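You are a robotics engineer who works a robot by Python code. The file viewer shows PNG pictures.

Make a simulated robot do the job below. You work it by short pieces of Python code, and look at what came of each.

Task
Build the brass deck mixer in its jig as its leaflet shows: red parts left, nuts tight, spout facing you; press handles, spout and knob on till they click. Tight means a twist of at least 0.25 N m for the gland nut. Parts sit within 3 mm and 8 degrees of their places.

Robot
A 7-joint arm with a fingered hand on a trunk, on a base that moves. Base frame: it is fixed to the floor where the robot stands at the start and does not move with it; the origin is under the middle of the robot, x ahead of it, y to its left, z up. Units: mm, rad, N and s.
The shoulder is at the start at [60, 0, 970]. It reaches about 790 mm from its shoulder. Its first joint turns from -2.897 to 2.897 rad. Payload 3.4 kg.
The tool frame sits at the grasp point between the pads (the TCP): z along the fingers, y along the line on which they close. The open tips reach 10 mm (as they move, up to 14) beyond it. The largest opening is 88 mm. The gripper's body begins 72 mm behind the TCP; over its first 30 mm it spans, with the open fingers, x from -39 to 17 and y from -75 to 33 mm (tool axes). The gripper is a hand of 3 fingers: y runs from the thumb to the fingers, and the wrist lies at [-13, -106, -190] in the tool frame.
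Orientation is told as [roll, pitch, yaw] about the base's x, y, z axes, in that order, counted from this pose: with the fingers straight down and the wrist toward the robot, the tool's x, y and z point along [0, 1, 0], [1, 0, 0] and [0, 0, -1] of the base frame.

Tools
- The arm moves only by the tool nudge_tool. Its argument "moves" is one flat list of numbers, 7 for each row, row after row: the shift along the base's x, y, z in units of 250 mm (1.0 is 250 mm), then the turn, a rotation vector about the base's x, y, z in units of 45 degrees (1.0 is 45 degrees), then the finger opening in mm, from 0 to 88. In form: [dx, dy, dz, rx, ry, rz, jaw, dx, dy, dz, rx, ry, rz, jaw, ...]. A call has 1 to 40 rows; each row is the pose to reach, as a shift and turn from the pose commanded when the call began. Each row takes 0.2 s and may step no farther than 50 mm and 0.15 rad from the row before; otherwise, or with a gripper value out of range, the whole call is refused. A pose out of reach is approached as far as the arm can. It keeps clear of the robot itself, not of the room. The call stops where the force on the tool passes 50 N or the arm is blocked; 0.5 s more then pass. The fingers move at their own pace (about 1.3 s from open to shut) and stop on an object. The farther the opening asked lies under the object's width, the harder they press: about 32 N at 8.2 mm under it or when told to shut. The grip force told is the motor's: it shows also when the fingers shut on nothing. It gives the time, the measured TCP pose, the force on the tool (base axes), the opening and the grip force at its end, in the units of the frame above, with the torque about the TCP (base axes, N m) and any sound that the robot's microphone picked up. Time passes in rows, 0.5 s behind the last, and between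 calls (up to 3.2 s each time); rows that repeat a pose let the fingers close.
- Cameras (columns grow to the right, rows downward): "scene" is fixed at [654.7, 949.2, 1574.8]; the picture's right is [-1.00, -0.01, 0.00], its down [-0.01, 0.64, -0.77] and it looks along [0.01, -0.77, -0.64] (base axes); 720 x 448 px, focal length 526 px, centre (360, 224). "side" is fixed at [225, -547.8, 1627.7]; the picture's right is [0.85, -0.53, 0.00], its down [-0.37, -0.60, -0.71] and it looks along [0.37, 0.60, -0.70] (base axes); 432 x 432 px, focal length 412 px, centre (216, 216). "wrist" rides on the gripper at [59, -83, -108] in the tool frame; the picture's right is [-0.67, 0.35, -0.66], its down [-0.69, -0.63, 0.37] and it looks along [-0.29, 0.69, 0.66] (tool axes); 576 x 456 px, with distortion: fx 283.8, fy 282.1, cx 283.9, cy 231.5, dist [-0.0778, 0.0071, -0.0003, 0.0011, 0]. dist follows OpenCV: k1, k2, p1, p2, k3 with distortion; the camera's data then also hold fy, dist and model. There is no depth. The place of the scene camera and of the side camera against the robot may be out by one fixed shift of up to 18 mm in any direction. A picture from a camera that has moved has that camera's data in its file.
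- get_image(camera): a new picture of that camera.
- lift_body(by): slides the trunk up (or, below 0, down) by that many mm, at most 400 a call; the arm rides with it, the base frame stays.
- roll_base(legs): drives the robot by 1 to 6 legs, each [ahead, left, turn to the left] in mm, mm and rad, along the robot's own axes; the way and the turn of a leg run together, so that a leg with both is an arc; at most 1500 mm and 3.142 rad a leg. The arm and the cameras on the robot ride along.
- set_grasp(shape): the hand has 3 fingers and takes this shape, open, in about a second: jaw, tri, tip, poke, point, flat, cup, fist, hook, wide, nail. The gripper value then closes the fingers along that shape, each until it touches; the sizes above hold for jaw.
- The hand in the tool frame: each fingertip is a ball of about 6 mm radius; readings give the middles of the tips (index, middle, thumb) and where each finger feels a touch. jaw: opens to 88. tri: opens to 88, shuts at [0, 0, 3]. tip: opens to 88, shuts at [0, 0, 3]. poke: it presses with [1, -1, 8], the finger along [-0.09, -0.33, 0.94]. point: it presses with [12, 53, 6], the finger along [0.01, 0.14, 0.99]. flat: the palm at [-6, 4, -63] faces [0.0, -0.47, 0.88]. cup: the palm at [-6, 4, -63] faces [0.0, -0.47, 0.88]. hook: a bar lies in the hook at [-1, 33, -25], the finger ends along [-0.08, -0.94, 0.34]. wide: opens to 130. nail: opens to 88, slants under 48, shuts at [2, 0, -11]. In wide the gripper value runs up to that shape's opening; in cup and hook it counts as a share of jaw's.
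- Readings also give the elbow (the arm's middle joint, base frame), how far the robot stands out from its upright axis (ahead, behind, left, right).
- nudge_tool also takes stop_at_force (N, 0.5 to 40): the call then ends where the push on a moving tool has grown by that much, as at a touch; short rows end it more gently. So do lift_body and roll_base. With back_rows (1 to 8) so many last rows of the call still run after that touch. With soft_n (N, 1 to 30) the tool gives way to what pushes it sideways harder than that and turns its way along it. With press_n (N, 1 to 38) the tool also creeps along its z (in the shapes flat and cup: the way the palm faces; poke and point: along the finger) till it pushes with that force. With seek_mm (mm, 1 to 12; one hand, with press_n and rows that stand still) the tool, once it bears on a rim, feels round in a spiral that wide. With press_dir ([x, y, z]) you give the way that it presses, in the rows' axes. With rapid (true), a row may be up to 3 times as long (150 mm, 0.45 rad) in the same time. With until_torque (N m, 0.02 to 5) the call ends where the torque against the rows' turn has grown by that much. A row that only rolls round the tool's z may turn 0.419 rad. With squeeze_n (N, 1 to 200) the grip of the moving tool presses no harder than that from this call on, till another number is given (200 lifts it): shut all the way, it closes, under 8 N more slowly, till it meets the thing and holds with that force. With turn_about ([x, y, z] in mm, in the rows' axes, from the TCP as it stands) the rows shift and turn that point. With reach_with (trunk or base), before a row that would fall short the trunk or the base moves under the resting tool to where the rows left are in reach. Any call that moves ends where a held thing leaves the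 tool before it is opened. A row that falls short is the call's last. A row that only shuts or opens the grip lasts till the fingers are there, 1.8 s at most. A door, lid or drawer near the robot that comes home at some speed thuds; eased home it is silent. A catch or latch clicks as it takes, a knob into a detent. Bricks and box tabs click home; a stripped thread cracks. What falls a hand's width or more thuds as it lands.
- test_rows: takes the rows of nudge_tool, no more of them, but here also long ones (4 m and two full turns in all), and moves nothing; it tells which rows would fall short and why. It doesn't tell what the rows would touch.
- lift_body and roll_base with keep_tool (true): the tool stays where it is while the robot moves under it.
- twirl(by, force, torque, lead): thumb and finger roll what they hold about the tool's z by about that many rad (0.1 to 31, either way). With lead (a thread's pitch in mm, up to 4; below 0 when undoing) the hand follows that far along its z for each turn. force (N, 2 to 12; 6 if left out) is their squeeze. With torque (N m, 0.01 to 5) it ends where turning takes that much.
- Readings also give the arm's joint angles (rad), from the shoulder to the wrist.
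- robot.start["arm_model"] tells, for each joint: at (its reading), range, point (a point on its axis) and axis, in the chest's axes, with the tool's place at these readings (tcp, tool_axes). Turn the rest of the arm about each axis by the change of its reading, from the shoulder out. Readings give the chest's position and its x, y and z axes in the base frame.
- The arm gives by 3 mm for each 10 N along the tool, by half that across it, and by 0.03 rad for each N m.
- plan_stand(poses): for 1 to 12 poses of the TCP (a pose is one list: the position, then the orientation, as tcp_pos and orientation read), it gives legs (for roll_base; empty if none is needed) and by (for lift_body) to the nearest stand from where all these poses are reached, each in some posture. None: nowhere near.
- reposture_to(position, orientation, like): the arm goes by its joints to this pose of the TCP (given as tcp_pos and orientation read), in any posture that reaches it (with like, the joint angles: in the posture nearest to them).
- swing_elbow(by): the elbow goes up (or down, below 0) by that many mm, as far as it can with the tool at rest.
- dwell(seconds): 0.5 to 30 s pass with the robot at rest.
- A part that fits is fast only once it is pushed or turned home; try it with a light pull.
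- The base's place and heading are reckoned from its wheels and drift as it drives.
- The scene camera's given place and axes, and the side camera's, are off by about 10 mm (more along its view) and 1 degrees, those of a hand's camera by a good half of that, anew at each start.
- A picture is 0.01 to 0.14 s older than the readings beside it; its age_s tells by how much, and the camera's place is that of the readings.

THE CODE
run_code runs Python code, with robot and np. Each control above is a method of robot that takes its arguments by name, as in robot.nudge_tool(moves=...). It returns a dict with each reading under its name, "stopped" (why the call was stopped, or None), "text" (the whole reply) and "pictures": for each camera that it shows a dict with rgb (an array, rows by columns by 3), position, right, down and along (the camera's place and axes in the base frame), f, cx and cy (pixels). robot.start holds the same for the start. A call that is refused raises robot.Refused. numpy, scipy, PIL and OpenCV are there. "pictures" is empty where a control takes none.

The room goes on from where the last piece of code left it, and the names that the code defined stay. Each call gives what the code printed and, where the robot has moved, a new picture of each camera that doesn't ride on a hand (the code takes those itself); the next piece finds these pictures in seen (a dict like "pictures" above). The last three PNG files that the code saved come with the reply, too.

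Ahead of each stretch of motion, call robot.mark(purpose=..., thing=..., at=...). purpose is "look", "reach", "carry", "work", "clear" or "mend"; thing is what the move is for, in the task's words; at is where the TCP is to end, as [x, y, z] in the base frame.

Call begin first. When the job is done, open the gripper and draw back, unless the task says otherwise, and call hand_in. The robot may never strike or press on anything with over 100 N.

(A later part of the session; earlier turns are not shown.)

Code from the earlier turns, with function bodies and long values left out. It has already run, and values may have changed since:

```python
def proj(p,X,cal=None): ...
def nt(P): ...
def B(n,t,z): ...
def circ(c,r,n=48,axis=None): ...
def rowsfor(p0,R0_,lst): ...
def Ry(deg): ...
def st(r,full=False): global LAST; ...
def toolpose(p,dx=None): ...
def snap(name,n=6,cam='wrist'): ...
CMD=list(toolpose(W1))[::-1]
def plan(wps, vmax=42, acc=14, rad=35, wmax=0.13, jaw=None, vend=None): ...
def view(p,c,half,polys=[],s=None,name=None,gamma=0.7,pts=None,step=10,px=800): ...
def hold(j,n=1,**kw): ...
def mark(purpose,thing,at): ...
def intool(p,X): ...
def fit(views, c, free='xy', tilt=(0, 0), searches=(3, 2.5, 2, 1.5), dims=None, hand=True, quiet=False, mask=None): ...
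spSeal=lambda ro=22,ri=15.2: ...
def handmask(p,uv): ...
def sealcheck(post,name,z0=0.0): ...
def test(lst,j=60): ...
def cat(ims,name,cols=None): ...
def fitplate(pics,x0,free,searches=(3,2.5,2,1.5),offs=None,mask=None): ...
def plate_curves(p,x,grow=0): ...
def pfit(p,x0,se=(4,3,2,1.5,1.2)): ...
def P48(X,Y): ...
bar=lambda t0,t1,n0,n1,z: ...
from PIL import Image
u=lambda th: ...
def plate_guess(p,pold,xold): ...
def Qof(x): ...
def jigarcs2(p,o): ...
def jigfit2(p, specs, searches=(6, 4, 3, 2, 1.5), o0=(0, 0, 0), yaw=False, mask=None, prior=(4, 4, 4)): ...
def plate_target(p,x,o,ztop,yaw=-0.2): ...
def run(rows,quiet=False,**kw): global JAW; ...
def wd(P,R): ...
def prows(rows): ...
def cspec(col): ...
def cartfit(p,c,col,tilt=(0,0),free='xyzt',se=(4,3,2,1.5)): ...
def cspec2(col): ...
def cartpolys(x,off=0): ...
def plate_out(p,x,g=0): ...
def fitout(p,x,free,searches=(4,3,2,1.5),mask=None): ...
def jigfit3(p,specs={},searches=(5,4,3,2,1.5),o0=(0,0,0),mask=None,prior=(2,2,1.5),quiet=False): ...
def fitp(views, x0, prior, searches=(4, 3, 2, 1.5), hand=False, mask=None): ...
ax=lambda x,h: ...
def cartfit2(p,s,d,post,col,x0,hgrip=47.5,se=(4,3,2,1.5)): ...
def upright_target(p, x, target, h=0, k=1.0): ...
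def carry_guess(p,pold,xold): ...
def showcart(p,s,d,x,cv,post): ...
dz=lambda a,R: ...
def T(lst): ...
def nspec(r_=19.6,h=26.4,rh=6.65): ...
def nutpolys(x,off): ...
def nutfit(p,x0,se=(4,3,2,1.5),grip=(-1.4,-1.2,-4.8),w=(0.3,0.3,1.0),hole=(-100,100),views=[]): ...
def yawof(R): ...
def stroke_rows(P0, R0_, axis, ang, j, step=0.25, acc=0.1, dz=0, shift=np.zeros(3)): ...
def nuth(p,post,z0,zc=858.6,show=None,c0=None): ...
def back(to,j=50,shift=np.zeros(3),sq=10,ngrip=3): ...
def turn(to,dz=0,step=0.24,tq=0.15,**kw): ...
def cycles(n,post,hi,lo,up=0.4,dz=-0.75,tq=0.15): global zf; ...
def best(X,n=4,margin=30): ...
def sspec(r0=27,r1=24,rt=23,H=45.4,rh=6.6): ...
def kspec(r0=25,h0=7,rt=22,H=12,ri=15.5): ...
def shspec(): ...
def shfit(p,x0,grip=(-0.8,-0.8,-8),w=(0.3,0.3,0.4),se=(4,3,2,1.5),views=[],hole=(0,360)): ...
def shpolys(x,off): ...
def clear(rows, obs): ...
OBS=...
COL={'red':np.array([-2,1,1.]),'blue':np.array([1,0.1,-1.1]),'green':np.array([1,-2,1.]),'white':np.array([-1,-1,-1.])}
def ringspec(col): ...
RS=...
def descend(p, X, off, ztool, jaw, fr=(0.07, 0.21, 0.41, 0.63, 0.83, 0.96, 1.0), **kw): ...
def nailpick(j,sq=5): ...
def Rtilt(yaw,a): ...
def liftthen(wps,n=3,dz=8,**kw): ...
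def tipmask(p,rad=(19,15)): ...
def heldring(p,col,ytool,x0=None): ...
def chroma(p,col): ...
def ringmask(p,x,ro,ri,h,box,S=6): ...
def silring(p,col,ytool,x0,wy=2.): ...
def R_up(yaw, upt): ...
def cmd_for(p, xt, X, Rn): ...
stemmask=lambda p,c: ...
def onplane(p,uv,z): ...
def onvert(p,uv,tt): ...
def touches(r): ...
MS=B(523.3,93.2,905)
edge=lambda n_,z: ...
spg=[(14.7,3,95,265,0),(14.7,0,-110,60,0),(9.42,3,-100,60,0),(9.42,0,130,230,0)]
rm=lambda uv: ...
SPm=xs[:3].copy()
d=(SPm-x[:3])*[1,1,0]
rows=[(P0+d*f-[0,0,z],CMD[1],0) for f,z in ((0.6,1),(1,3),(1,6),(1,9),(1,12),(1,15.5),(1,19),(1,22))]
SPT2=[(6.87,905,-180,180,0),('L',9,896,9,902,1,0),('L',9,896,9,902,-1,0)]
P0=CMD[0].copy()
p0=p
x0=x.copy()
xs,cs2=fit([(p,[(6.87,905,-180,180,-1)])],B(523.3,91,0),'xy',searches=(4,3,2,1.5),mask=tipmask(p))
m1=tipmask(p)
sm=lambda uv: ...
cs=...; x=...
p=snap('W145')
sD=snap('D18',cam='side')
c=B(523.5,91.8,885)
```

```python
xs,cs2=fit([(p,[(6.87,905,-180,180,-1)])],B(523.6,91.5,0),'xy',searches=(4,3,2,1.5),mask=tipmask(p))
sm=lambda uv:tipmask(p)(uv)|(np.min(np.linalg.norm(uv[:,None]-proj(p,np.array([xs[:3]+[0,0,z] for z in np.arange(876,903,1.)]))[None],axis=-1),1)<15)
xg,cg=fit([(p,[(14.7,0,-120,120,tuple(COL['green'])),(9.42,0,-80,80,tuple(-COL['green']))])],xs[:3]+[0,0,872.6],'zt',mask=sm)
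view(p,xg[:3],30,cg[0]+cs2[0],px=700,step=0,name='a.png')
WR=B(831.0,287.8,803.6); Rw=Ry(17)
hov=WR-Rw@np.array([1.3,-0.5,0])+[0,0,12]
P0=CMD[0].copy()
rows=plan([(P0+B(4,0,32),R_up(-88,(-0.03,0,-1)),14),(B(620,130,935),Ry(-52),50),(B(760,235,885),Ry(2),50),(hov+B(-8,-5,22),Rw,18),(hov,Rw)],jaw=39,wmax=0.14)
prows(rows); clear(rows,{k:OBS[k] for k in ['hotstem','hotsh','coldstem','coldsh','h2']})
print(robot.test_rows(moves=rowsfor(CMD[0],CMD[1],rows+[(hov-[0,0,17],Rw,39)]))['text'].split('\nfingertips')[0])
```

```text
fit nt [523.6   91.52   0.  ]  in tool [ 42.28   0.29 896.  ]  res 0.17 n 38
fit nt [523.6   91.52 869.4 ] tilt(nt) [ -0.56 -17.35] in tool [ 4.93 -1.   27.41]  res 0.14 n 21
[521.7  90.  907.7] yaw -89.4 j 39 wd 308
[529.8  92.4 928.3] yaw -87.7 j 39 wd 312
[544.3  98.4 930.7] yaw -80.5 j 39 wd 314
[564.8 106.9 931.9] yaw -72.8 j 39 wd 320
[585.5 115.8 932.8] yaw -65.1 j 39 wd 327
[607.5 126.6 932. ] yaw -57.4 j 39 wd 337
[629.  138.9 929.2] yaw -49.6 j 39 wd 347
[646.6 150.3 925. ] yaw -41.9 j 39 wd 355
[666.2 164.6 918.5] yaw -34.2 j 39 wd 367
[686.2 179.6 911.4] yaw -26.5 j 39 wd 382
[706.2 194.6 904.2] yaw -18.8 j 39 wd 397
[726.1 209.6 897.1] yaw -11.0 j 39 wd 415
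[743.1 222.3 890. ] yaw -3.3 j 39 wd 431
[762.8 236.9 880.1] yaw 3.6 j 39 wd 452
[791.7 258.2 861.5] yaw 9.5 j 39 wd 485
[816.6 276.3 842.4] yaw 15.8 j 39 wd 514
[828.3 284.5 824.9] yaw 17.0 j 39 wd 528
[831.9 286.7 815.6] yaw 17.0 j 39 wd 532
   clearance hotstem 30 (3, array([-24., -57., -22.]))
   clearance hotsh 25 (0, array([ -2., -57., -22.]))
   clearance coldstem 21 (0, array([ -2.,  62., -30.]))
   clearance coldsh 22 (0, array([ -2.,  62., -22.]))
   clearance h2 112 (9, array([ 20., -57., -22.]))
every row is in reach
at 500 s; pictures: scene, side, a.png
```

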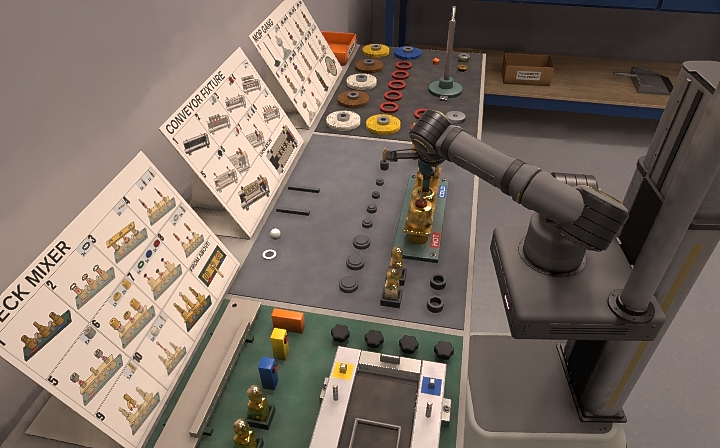

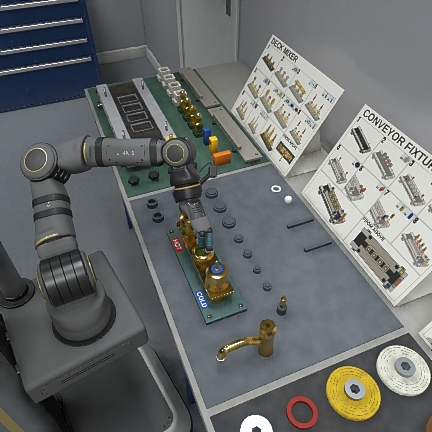

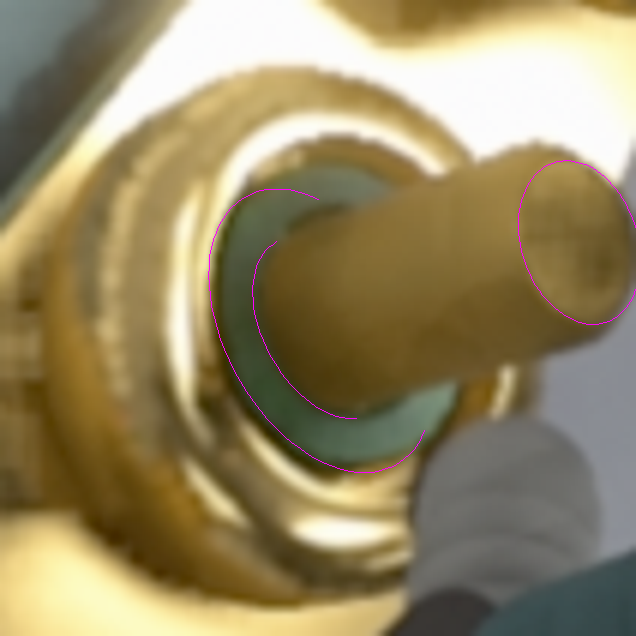

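```python
xg,cg=fit([(p,[(14.7,0,-130,130,0),(9.42,0,-90,90,0)])],xs[:3]+[0,0,872.6],'zt',mask=sm,searches=(2,1.5,1.5))
cat([view(p,xg[:3],26,[circ(xs[:3]+[0,0,872.6],14.7),circ(xs[:3]+[0,0,872.6],9.42)],px=800,step=0),view(p,xg[:3],26,cg[0],px=800,step=0)],'a.png')
```

```text
fit nt [523.6   91.52 872.79] tilt(nt) [0.09 3.  ] in tool [ 4.78 -1.   24.01]  res 0.26 n 99
at 500 s; pictures: a.png
```

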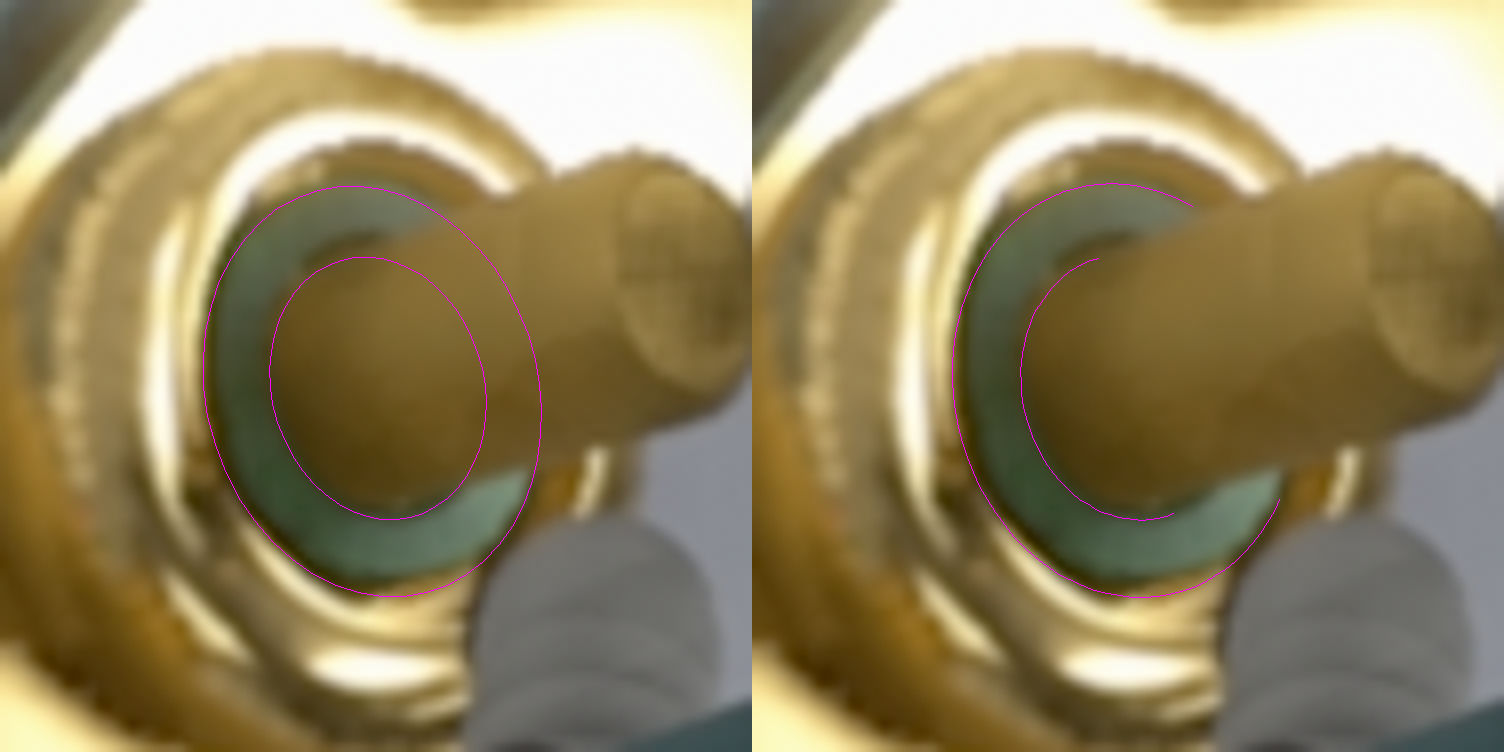

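```python
mark('reach','white ring',WR)
r=run(rows)
p=snap('W146')
wsp=lambda ro,ri,h:[(ro,h,100,260,-1),(ro-0.3,h,-70,70,-1),(ri,h,-75,75,1),(ri+0.3,h,120,240,1),(ro,0,-60,60,0)]
x,cs=fit([(p,wsp)],WR,'xy',dims=(14.7,9.45,3),searches=(5,4,3,2,1.5),mask=tipmask(p))
RS['white']=wsp(14.8,9.4,3.0)
x,cs=fit([(p,RS['white'][:4])],x[:3],'xy',mask=tipmask(p))
cat([Image.fromarray(p['rgb']),view(p,x[:3],25,cs[0],px=600,step=0,gamma=1),view(p,x[:3],25,px=600,step=0,gamma=1)],'a.png')
```

```text
t=504.5 pos=[867.9 137.  815.3] nt=[830.3 287.4] ori=[-0.2  0.  16.8] F=[0.0, 0.6, 0.4] T=[0.0, 0.0, 0.0] gap=38.9 ff=0.1 tips [[0.3, 25.3, -9.7], [-7.1, -3.0, -40.4], [0.8, -27.2, -11.1]] | joints allow a turn about the tool's z of: [0.873, -0.524] | stopped: None
   cmd nt [831.86 286.7  815.6 ] err [-1.4   0.96 -0.3 ] rows 18 q [2.613, -1.066, 2.15, 0.953, 1.096, 0.859, -0.452] chest z 906.5
fit nt [833.43 286.01 803.6 ]  in tool [-2.7   2.79 11.47] dims [15.23  9.66 -0.67] res 0.24 n 141
fit nt [833.62 288.13 803.6 ]  in tool [-0.72  3.59 11.46]  res 0.41 n 29
at 504 s; pictures: scene, side, a.png
```

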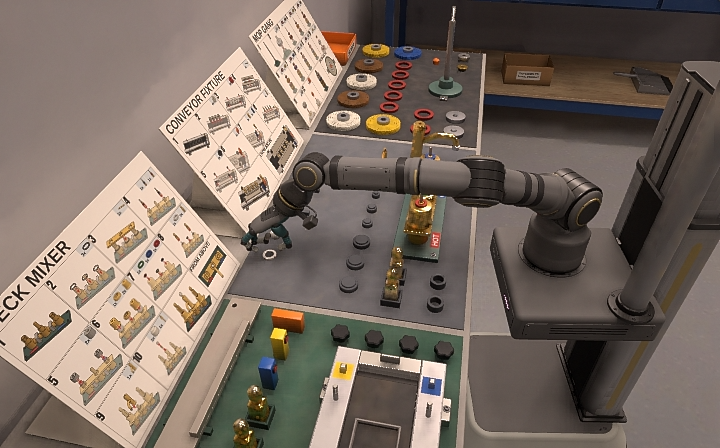

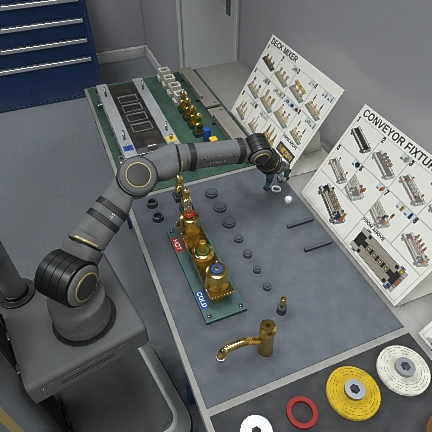

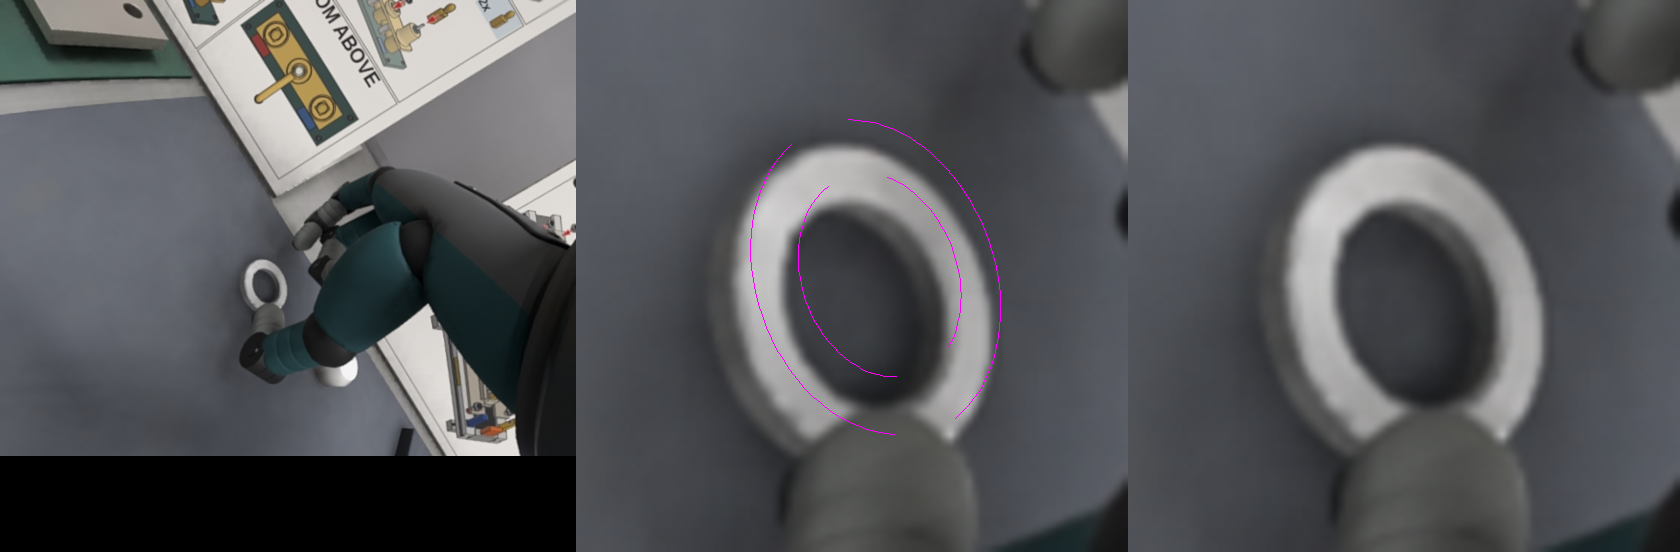

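```python
x,cs=fit([(p,RS['white'][:4])],WR,'xy',mask=tipmask(p),searches=(5,4,3,2,1.5))
x2,cs2=fit([(p,lambda ro,ri:wsp(ro,ri,3.0)[:4])],x[:3],'xy',dims=(14.8,9.4),mask=tipmask(p))
view(p,x[:3],25,cs2[0]+[circ(x2[:3],14.8)],px=600,step=0,gamma=1,name='a.png')
print('elbow',nt(LAST['elbow']))
Rm=R_up(26,(0.0,0,-1)); tgt=MS+[0,0,10]-Rm@np.array([1.5,-0.7,-4.5])
print(T([(hov+[0,0,12],Rw),(B(760,230,840),Ry(19)),(B(680,170,860),Ry(22)),(B(600,115,925),Ry(25)),(tgt,Rm),(tgt-[0,0,15],Rm)]))
AM=robot.start['arm_model']; print(AM)
```

```text
fit nt [830.34 287.02 803.6 ]  in tool [-0.83  0.13 11.46]  res 0.25 n 117
fit nt [830.33 287.07 803.6 ]  in tool [-0.79  0.14 11.46] dims [14.77  9.35] res 0.24 n 118
elbow [ 421.15  232.74 1018.1 ]
every row is in reach
{'at': [0.73548, -0.20682, -0.26843, 1.79018, 0.51365, 1.22138, -1.10584], 'range': [[-2.86234, 2.86234], [-1.46608, 2.05949], [-2.56563, 2.56563], [0.03491, 2.56563], [-2.86234, 2.86234], [-2.00713, 2.00713], [-3.00197, 3.00197]], 'point': [[60.6, -0.2, -153.2], [60.7, -0.2, 0.3], [48.9, 10.5, 76.8], [39.1, 7.2, 261.9], [91.9, -77.9, 294.1], [206.5, -255.3, 289.8], [248.5, -255.3, 233.9]], 'axis': [[-0.0007, 0.0002, -1.0], [0.6709, 0.7415, -0.0003], [-0.1516, 0.1375, 0.9788], [0.8394, 0.5409, 0.054], [0.5425, -0.8398, -0.0203], [0.7142, 0.4483, 0.5375], [0.6013, 0.0001, -0.799]], 'slides': [False, False, False, False, False, False, False], 'tcp': [312.2, -242.6, 99.9], 'tool_axes': [[0.0, 1.0, 0.0002], [1.0, 0.0, -0.0006], [-0.0006, 0.0002, -1.0]]}
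at 504 s; pictures: scene, side, a.png
```

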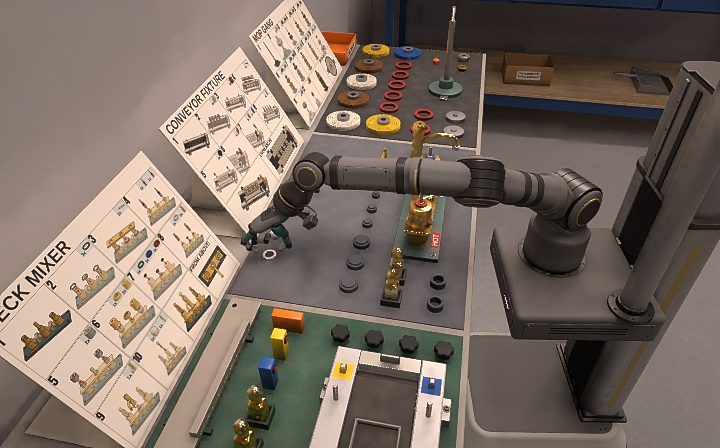

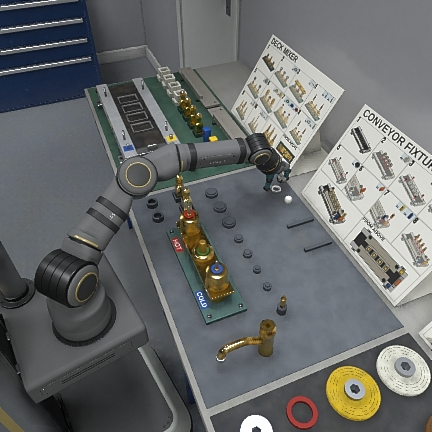

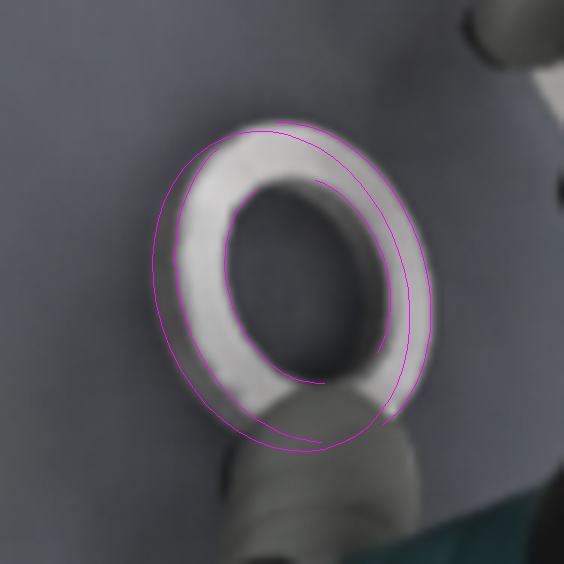

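```python
P0=CMD[0].copy()-CMD[1][:,0]*1.5
r=run([(P0-[0,0,d],CMD[1],39) for d in (4.5,9,11.5)])
p=snap('W147'); x,cs=fit([(p,RS['white'][:4])],x[:3],'xy',searches=(4,3,2,1.5),mask=tipmask(p))
e=intool(p,x[:3])
CMD[0]=CMD[0]+CMD[1][:,0]*(e[0]-1.3)*0.9+CMD[1][:,1]*(e[1]+0.5)*0.6
r=hold(39,6,press_n=3)
p=snap('W148'); x,cs=fit([(p,RS['white'][:4])],x[:3],'xyz',searches=(4,3,2,1.5),mask=tipmask(p))
x2,cs2=fit([(p,RS['white'][:4])],x[:3]*[1,1,0]+[0,0,803.6],'xy',searches=(4,3,2,1.5),mask=tipmask(p))
cat([view(p,x[:3],30,cs[0],px=700,step=0)],'a.png')
```

```text
t=505.5 pos=[869.2 134.8 803. ] nt=[832.  285.5] ori=[-0.2  0.  16.8] F=[-1.1, -0.3, -0.3] T=[0.01, -0.02, -0.01] gap=38.9 ff=0.1 tips [[0.3, 25.3, -9.7], [-7.1, -3.0, -40.4], [0.8, -27.2, -11.1]] | joints allow a turn about the tool's z of: [0.873, -0.524] | stopped: None
   cmd nt [832.3  285.27 804.1 ] err [-0.28  0.25 -1.1 ] rows 3 q [2.618, -1.082, 2.164, 0.965, 1.112, 0.836, -0.473] chest z 906.5
fit nt [830.78 287.3  803.6 ]  in tool [ 1.62 -0.23 -0.91]  res 0.24 n 129
t=507.0 pos=[868.8 135.6 797.8] nt=[831.4 286.2] ori=[-0.1 -0.2 16.8] F=[0.2, 0.9, 3.0] T=[0.01, -0.1, 0.0] gap=40.0 ff=0.1 tips [[0.8, 24.8, -11.0], [-7.1, -3.0, -40.4], [0.9, -25.8, -11.5]] | mean force: [0.1, 0.28, 1.32] ; touch: [[4.6, 22.6, -3.9], -, -] ; joints allow a turn about the tool's z of: [0.873, -0.524] | stopped: None
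   cmd nt [831.44 286.19 797.8 ] err [0. 0. 0.] rows 6 q [2.616, -1.087, 2.168, 0.97, 1.119, 0.824, -0.48] chest z 906.6
fit nt [830.53 287.38 803.17]  in tool [ 1.43 -1.01 -5.54]  res 0.17 n 126
fit nt [830.11 287.5  803.6 ]  in tool [ 1.66 -1.38 -5.97]  res 0.15 n 125
at 507 s; pictures: scene, side, a.png
```

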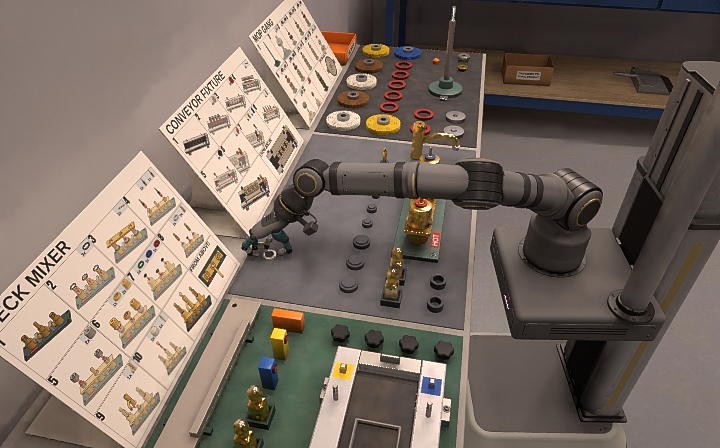

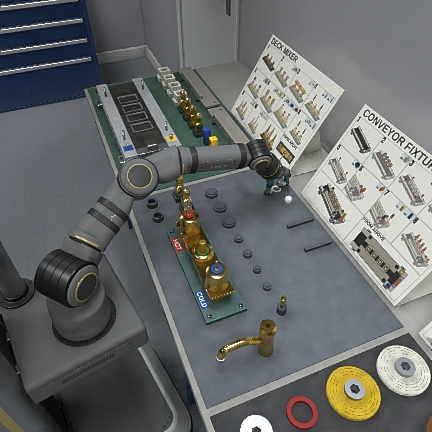

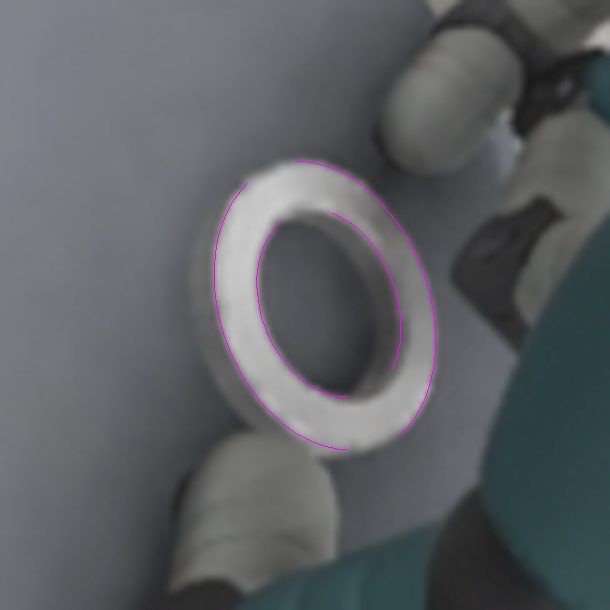

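```python
r=hold(0,1,press_n=3,squeeze_n=5)
p=snap('W149'); x,cs=fit([(p,RS['white'][:4])],x[:3],'xyzt',searches=(4,3,2,1.5),mask=tipmask(p)); ims=[view(p,x[:3],28,cs[0],px=700,step=0)]
mark('carry','white ring',MS+[0,0,-5])
P0=CMD[0].copy()
r=run([(P0+B(0,0,8*i),CMD[1],0) for i in (1,2,3)])
p0=p; p=snap('W150'); x,cs=fit([(p,RS['white'][:4])],carry_guess(p,p0,x)[:3],'xyzt',searches=(5,4,3,2,1.5),mask=tipmask(p)); ims.append(view(p,x[:3],28,cs[0],px=700,step=0))
cat(ims,'a.png')
```

```text
t=508.5 pos=[869.5 133.4 797.6] nt=[832.5 284.1] ori=[-0.1 -0.2 16.7] F=[-0.5, -1.2, 3.2] T=[0.05, -0.05, 0.02] gap=24.6 ff=5.2 tips [[2.4, 16.9, -11.0], [-7.2, -2.9, -42.6], [0.7, -19.6, -12.1]] | touch: [[2.1, 14.1, -8.8], -, [1.0, -14.6, -9.7]] ; joints allow a turn about the tool's z of: [0.873, -0.524] | stopped: None
   cmd nt [832.52 284.14 797.6 ] err [0. 0. 0.] rows 1 q [2.616, -1.086, 2.169, 0.976, 1.119, 0.822, -0.483] chest z 906.5
fit nt [830.61 286.88 804.21] tilt(nt) [0.82 0.27] in tool [ 2.34 -0.48 -6.13]  res 0.13 n 97
t=509.6 pos=[869.1 135.5 820. ] nt=[831.8 286.1] ori=[ 0.  -0.1 16.8] F=[-0.3, 0.4, 0.1] T=[-0.01, -0.02, -0.02] gap=23.3 ff=4.9 tips [[2.2, 16.8, -10.2], [-7.5, -2.8, -48.3], [2.7, -19.4, -12.7]] | touch: [[1.2, 14.3, -6.0], -, [-0.3, -14.2, -6.1]] ; joints allow a turn about the tool's z of: [0.873, -0.524] | stopped: None
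   cmd nt [832.52 284.14 821.6 ] err [-0.4  2.1 -1.6] rows 3 q [2.606, -1.093, 2.089, 0.937, 1.157, 0.892, -0.463] chest z 908.4
fit nt [830.88 288.76 822.97] tilt(nt) [1.87 2.6 ] in tool [ 3.09 -0.42 -3.64]  res 0.14 n 96
at 510 s; pictures: scene, side, a.png
```

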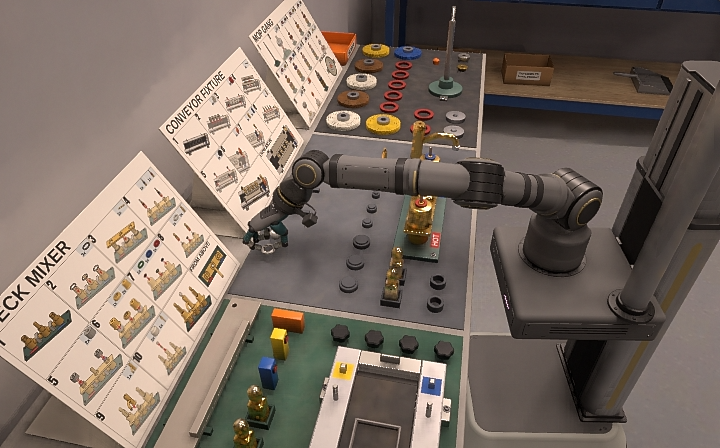

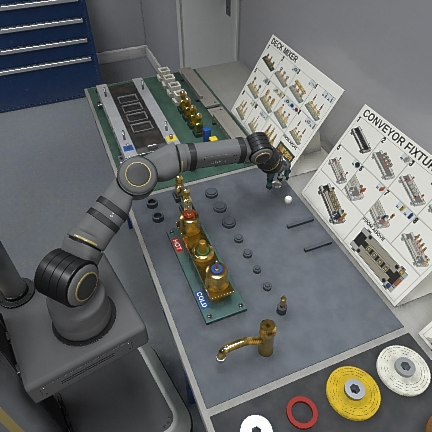

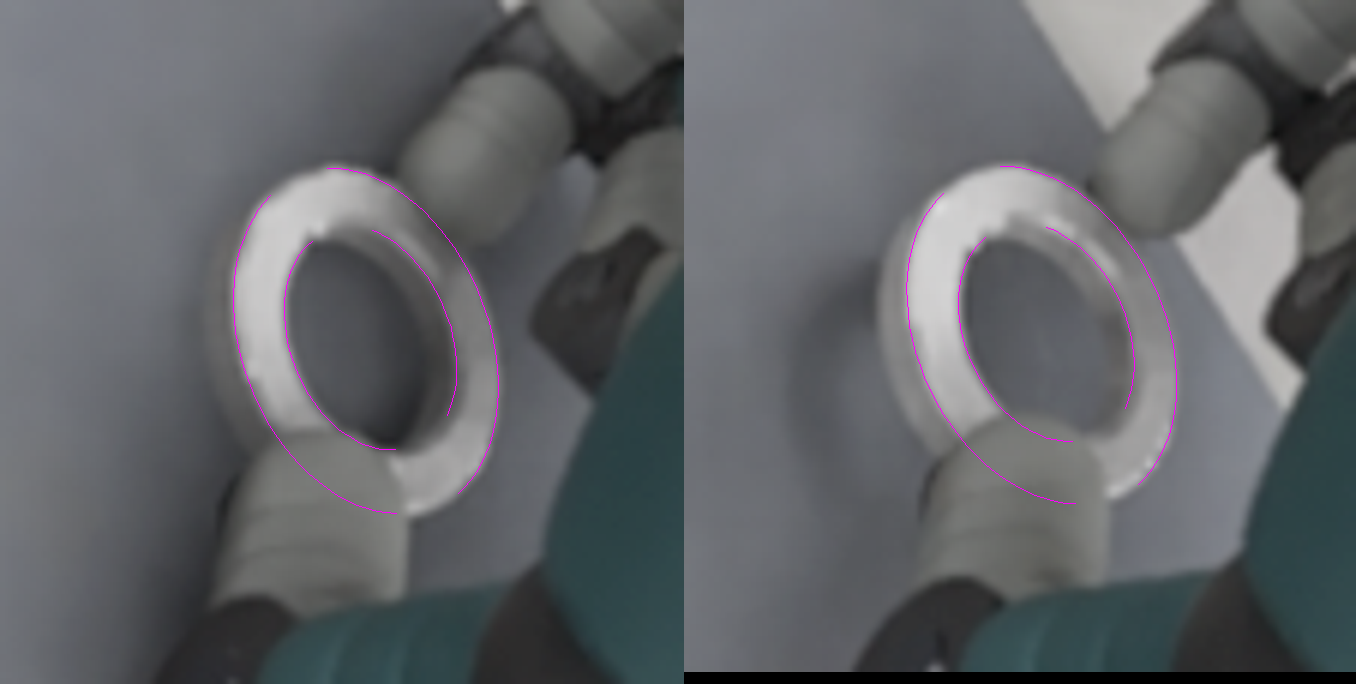

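```python
off=np.array([3.0,-0.6,-3.9]); Rm=R_up(26,(0.0,0,-1)); tgt=MS+[0,0,9]-Rm@off
rows=plan([(B(790,258,834),Ry(18),30),(B(700,190,846),Ry(21),50),(B(600,118,918),Ry(25),45),(tgt+B(14,4,8),Rm,10),(tgt,Rm)],vmax=27,acc=6)
clear(rows,{k:OBS[k] for k in ['hotstem','hotsh','coldstem','coldsh']}); print(len(rows))
print(robot.test_rows(moves=rowsfor(CMD[0],CMD[1],rows))['text'].split('\nfingertips')[0])
p0=p; x0=x.copy()
r=run(rows)
p=snap('W151')
tc=touches(r)
if len(tc)>=2:
    x,cs=fitp([(p,RS['white'][:4])],carry_guess(p,p0,x0),lambda y:np.array([(intool(p,ax(y,1.5))[1]+0.7)*2]),searches=(4,3,2,1.5),hand=True,mask=tipmask(p))
    jigfit3(p,{}); print(nt(p['post']['mid']))
    SPG=[(9.2,872.7,-70,70,0),('L',9,875,9,886,1,0),('L',9,875,9,886,-1,0)]
    rm=lambda uv:(np.linalg.norm(uv-proj(p,x[:3]),axis=1)<24)|tipmask(p)(uv)
    xs,cs2=fit([(p,SPG)],B(523.3,92.8,0),'xy',searches=(3,2,1.5),mask=rm)
    cat([view(p,x[:3]-[0,0,12],32,cs[0]+cs2[0]+[circ(xs[:3]+[0,0,z],r_) for r_,z in ((6.87,905),(9,902))],px=900,step=0),view(p,x[:3]-[0,0,12],32,px=900,step=0)],'a.png')
```

```text
clearance hotstem 36 (9, array([  74., -100.,  -97.]))
   clearance hotsh 40 (17, array([20., 40., 10.]))
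   clearance coldstem 47 (15, array([-24., -57., -22.]))
   clearance coldsh 29 (16, array([-24., -40.,  10.]))
18
every row is in reach
t=514.5 pos=[531.6  -2.8 908.1] nt=[523.8  90.7] ori=[-0.1  0.1 25.6] F=[-0.8, -0.2, -0.5] T=[-0.01, 0.01, -0.02] gap=22.0 ff=3.2 tips [[1.8, 15.3, -10.7], [-7.4, -4.4, -46.3], [1.3, -19.9, -11.4]] | touch: [[5.5, 13.6, -4.7], -, [3.6, -15.5, -5.4]] ; joints allow a turn about the tool's z of: [3.84, -2.967] | stopped: None
   cmd nt [525.15  90.77 910.1 ] err [-1.33  0.15 -2.  ] rows 18 q [1.344, -0.607, 0.639, 2.327, 1.005, 1.133, -1.37] chest z 908.9
fitp nt [520.64  95.8  910.94] tilt(nt) [ 2.53 -4.39] in tool [ 5.25 -0.66 -2.32] res 0.13 n 100 prior [0.09]
jig offset nt [-0.5  -1.67  0.43] yaw 0.09 res 0.16 n 64 tool rel. jig [524.    93.02 908.2 ] cmd [525.15  90.77 910.1 ]
[522.77  91.51   0.43]
fit nt [523.63  91.46   0.  ]  in tool [  2.5    1.33 908.62]  res 0.19 n 58
at 515 s; pictures: scene, side, a.png
```

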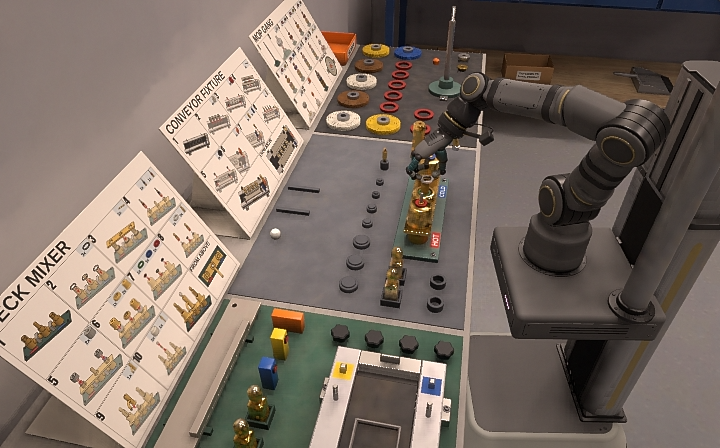

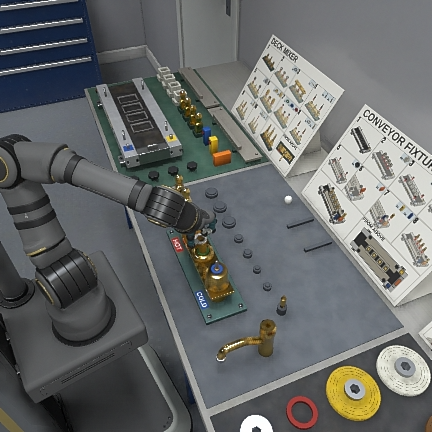

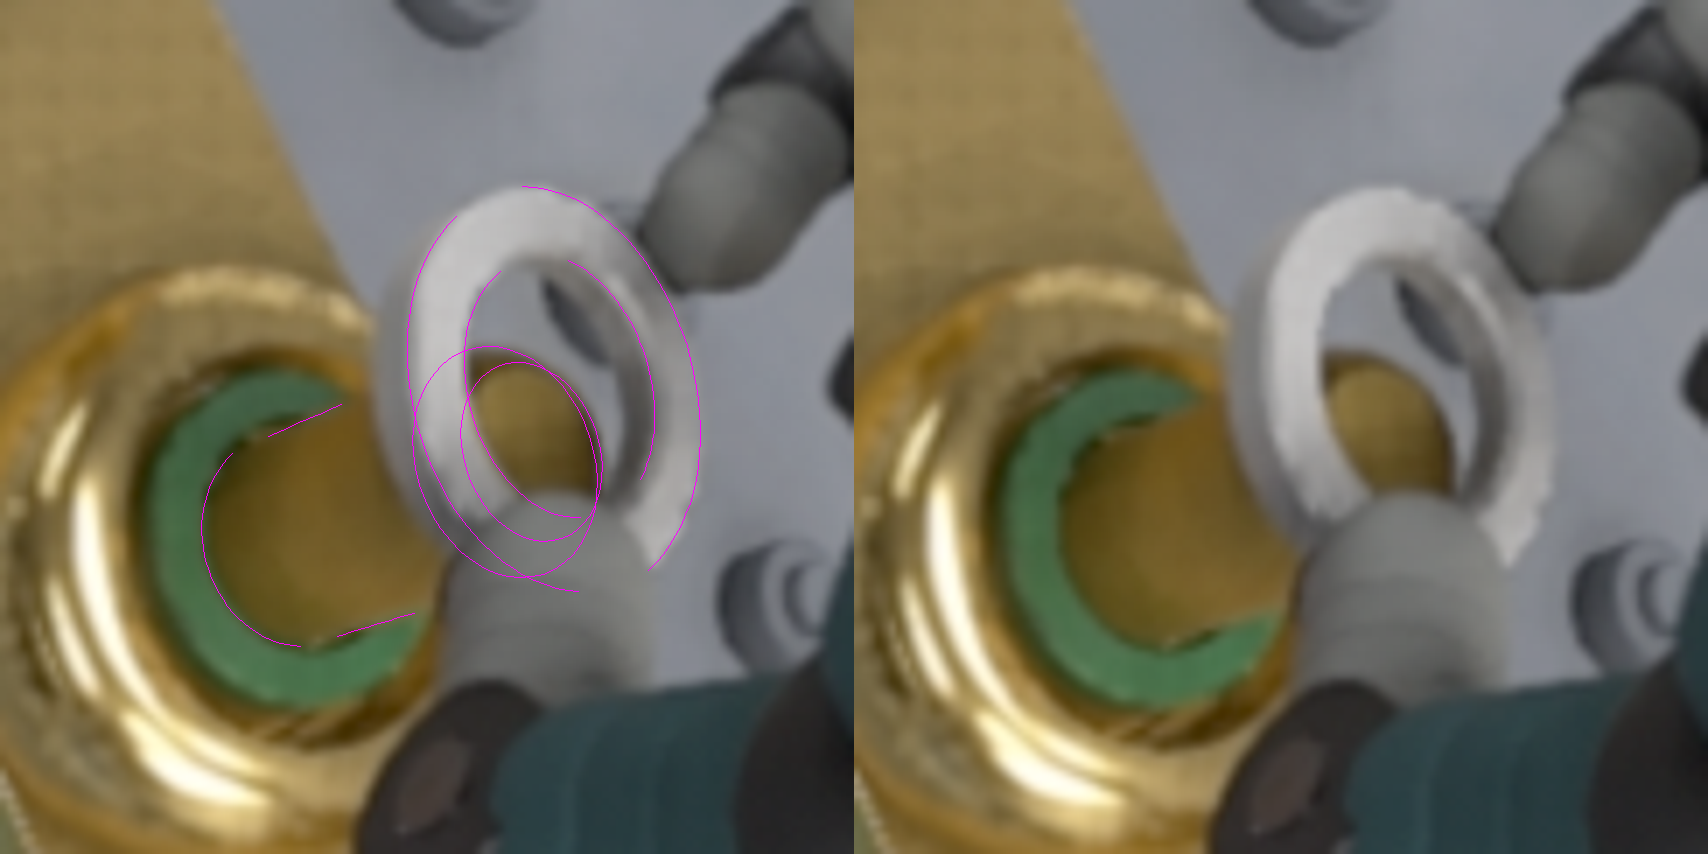

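```python
d=B(2.2,-4.3,0); P0=CMD[0].copy(); SPm=xs[:3].copy()
r=run([(P0+d*f-[0,0,z],CMD[1],0) for f,z in ((0.8,1.5),(1,4),(1,7.5),(1,10.5))])
p0=p; x0=x.copy(); p=snap('W152',n=3)
c=B(523.4,91.5,897)
view(p,c,36,px=900,step=0,name='a.png')
```

```text
t=515.8 pos=[533.   -5.4 898.4] nt=[525.7  88.4] ori=[-0.1  0.1 25.6] F=[0.3, -1.0, 1.7] T=[0.0, 0.0, 0.0] gap=22.3 ff=3.0 tips [[1.8, 15.3, -10.7], [-7.4, -4.4, -46.3], [1.3, -19.9, -11.4]] | touch: [[3.6, 12.7, -6.1], -, [2.8, -15.0, -5.4]] ; joints allow a turn about the tool's z of: [3.84, -2.967] | stopped: None
   cmd nt [527.35  86.47 899.6 ] err [-1.34  2.16 -1.2 ] rows 4 q [1.361, -0.588, 0.658, 2.339, 1.018, 1.11, -1.398] chest z 908.5
at 516 s; pictures: scene, side, a.png
```

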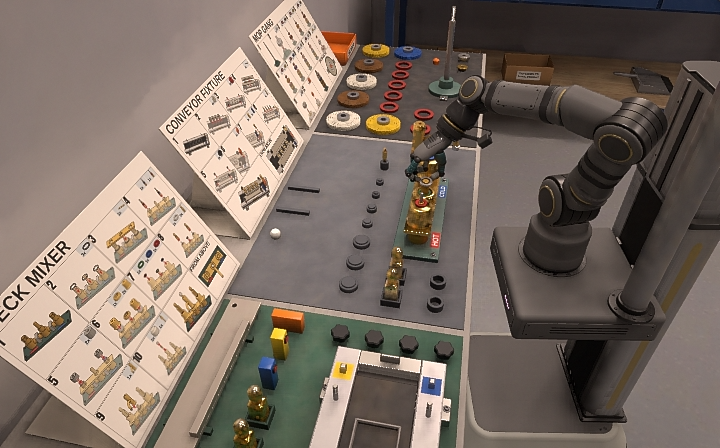

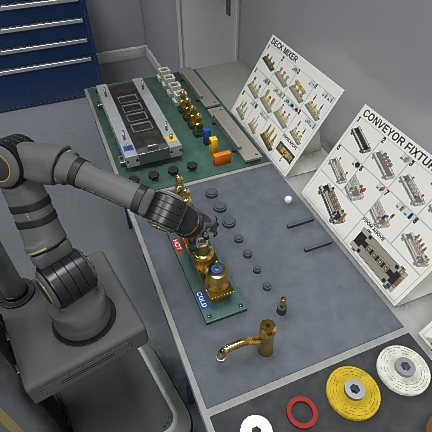

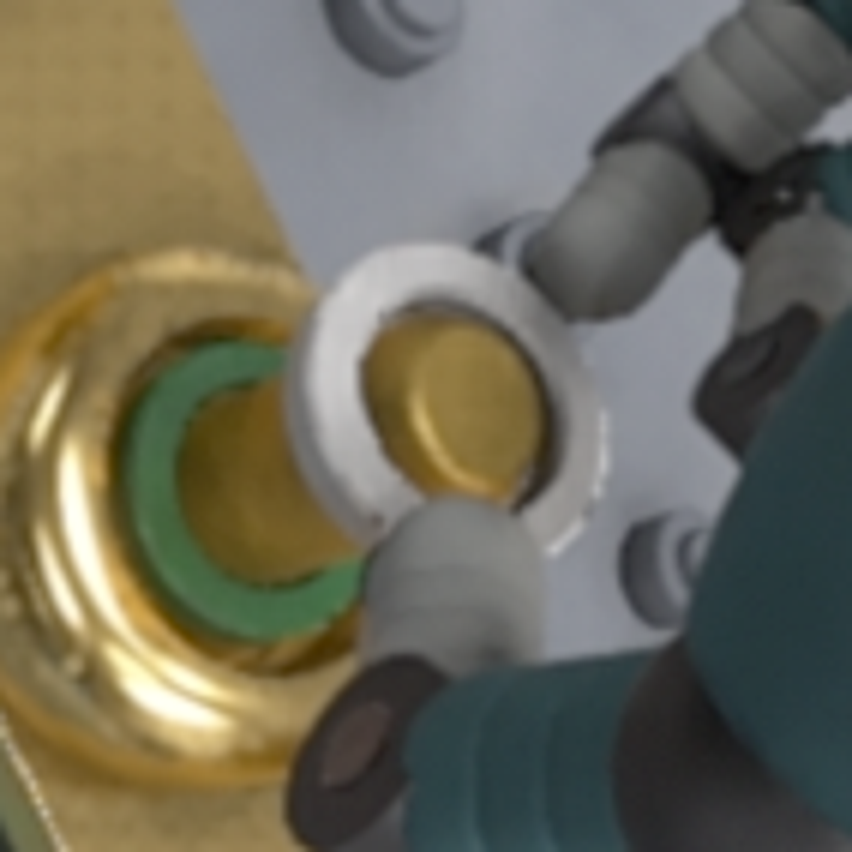

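```python
xs,cs2=fit([(p,[(6.87,905,-80,80,-1),(9.2,872.7,-70,70,0),('L',9,875,9,886,1,0),('L',9,875,9,886,-1,0)])],SPm,'xy',searches=(3,2,1.5),mask=tipmask(p))
xg=carry_guess(p,p0,x0); ims=[]
for dt in (0.2,0.4):
    g=xg.copy(); g[3:]+=dt*np.cross([0,0,1],toolpose(p)[0][:,0])[:2]
    x,cs=fitp([(p,[(14.8,3,100,260,-1),(14.5,3,-70,70,-1),(9.4,3,-75,75,1),(9.7,3,120,240,1)])],g,lambda y:np.array([(intool(p,ax(y,1.5))[1]+1.0)*2]),searches=(4,3,2,1.5),hand=True,mask=tipmask(p))
    ims.append(view(p,c,32,cs[0]+cs2[0],px=800,step=0))
cat(ims,'a.png')
```

```text
fit nt [522.2   92.65   0.  ]  in tool [  7.06  -0.28 898.24]  res 0.39 n 82
fitp nt [522.33  92.53 900.76] tilt(nt) [-4.3   8.26] in tool [ 4.54 -1.02 -2.52] res 0.23 n 97 prior [-0.06]
fitp nt [522.34  92.53 900.77] tilt(nt) [-4.28  8.27] in tool [ 4.53 -1.02 -2.53] res 0.23 n 97 prior [-0.06]
at 516 s; pictures: a.png
```

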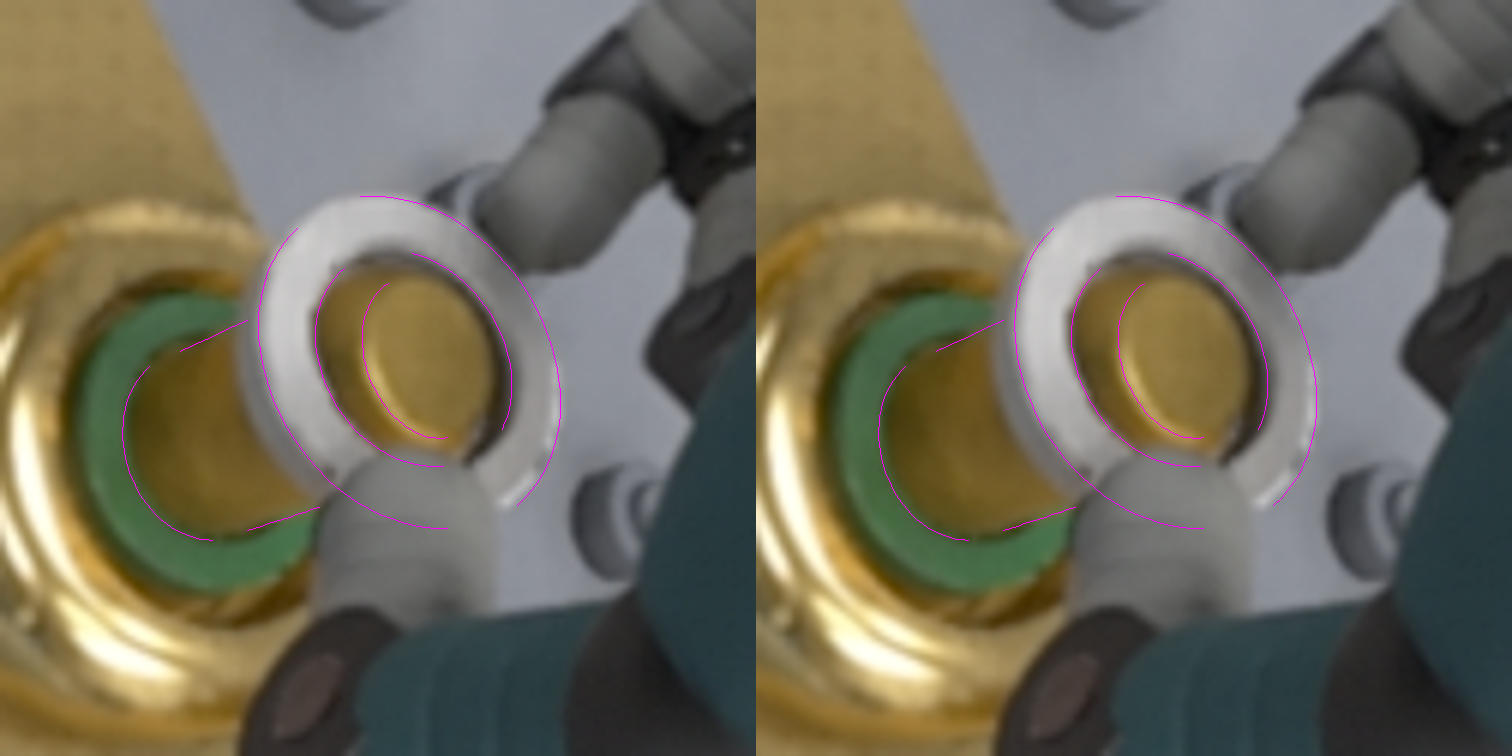

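```python
mark('clear','white ring',CMD[0]+[0,0,40])
r=hold(39,1)
p=snap('W153')
xs,cs2=fit([(p,[(6.87,905,-80,80,-1),('L',9,885,9,901,1,0),('L',9,885,9,901,-1,0)])],xs[:3],'xy',searches=(3,2,1.5),mask=tipmask(p))
sm=lambda uv:tipmask(p)(uv)|(np.min(np.linalg.norm(uv[:,None]-proj(p,np.array([xs[:3]+[0,0,z] for z in np.arange(880,903,1.)]))[None],axis=-1),1)<15)
xg,cg=fit([(p,[(14.5,0,-130,130,-1),(9.4,0,-90,90,1)])],xs[:3]+[0,0,875.7],'zt',mask=sm,searches=(3,2,1.5))
cat([view(p,c-[0,0,10],32,cg[0]+cs2[0],px=800,step=0),view(p,c-[0,0,10],32,px=800,step=0)],'a.png')
```

```text
t=517.1 pos=[532.8  -5.2 898.1] nt=[525.4  88.5] ori=[-0.2  0.1 25.6] F=[-0.1, 0.6, -0.6] T=[0.01, 0.03, 0.02] gap=40.9 ff=0.1 tips [[0.8, 26.1, -10.9], [-6.6, -3.7, -40.7], [0.9, -25.7, -12.1]] | mean force: [0.02, -0.04, 0.3] ; joints allow a turn about the tool's z of: [3.84, -2.967] | stopped: None
   cmd nt [527.35  86.47 899.6 ] err [-1.54  2.36 -1.5 ] rows 1 q [1.36, -0.588, 0.658, 2.34, 1.019, 1.108, -1.4] chest z 908.5
fit nt [522.08  92.53   0.  ]  in tool [  7.88  -0.2  897.93]  res 0.35 n 69
fit nt [522.08  92.53 878.79] tilt(nt) [-18.53  -0.88] in tool [ 4.5  -1.13 19.14]  res 0.39 n 66
at 517 s; pictures: scene, side, a.png
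```

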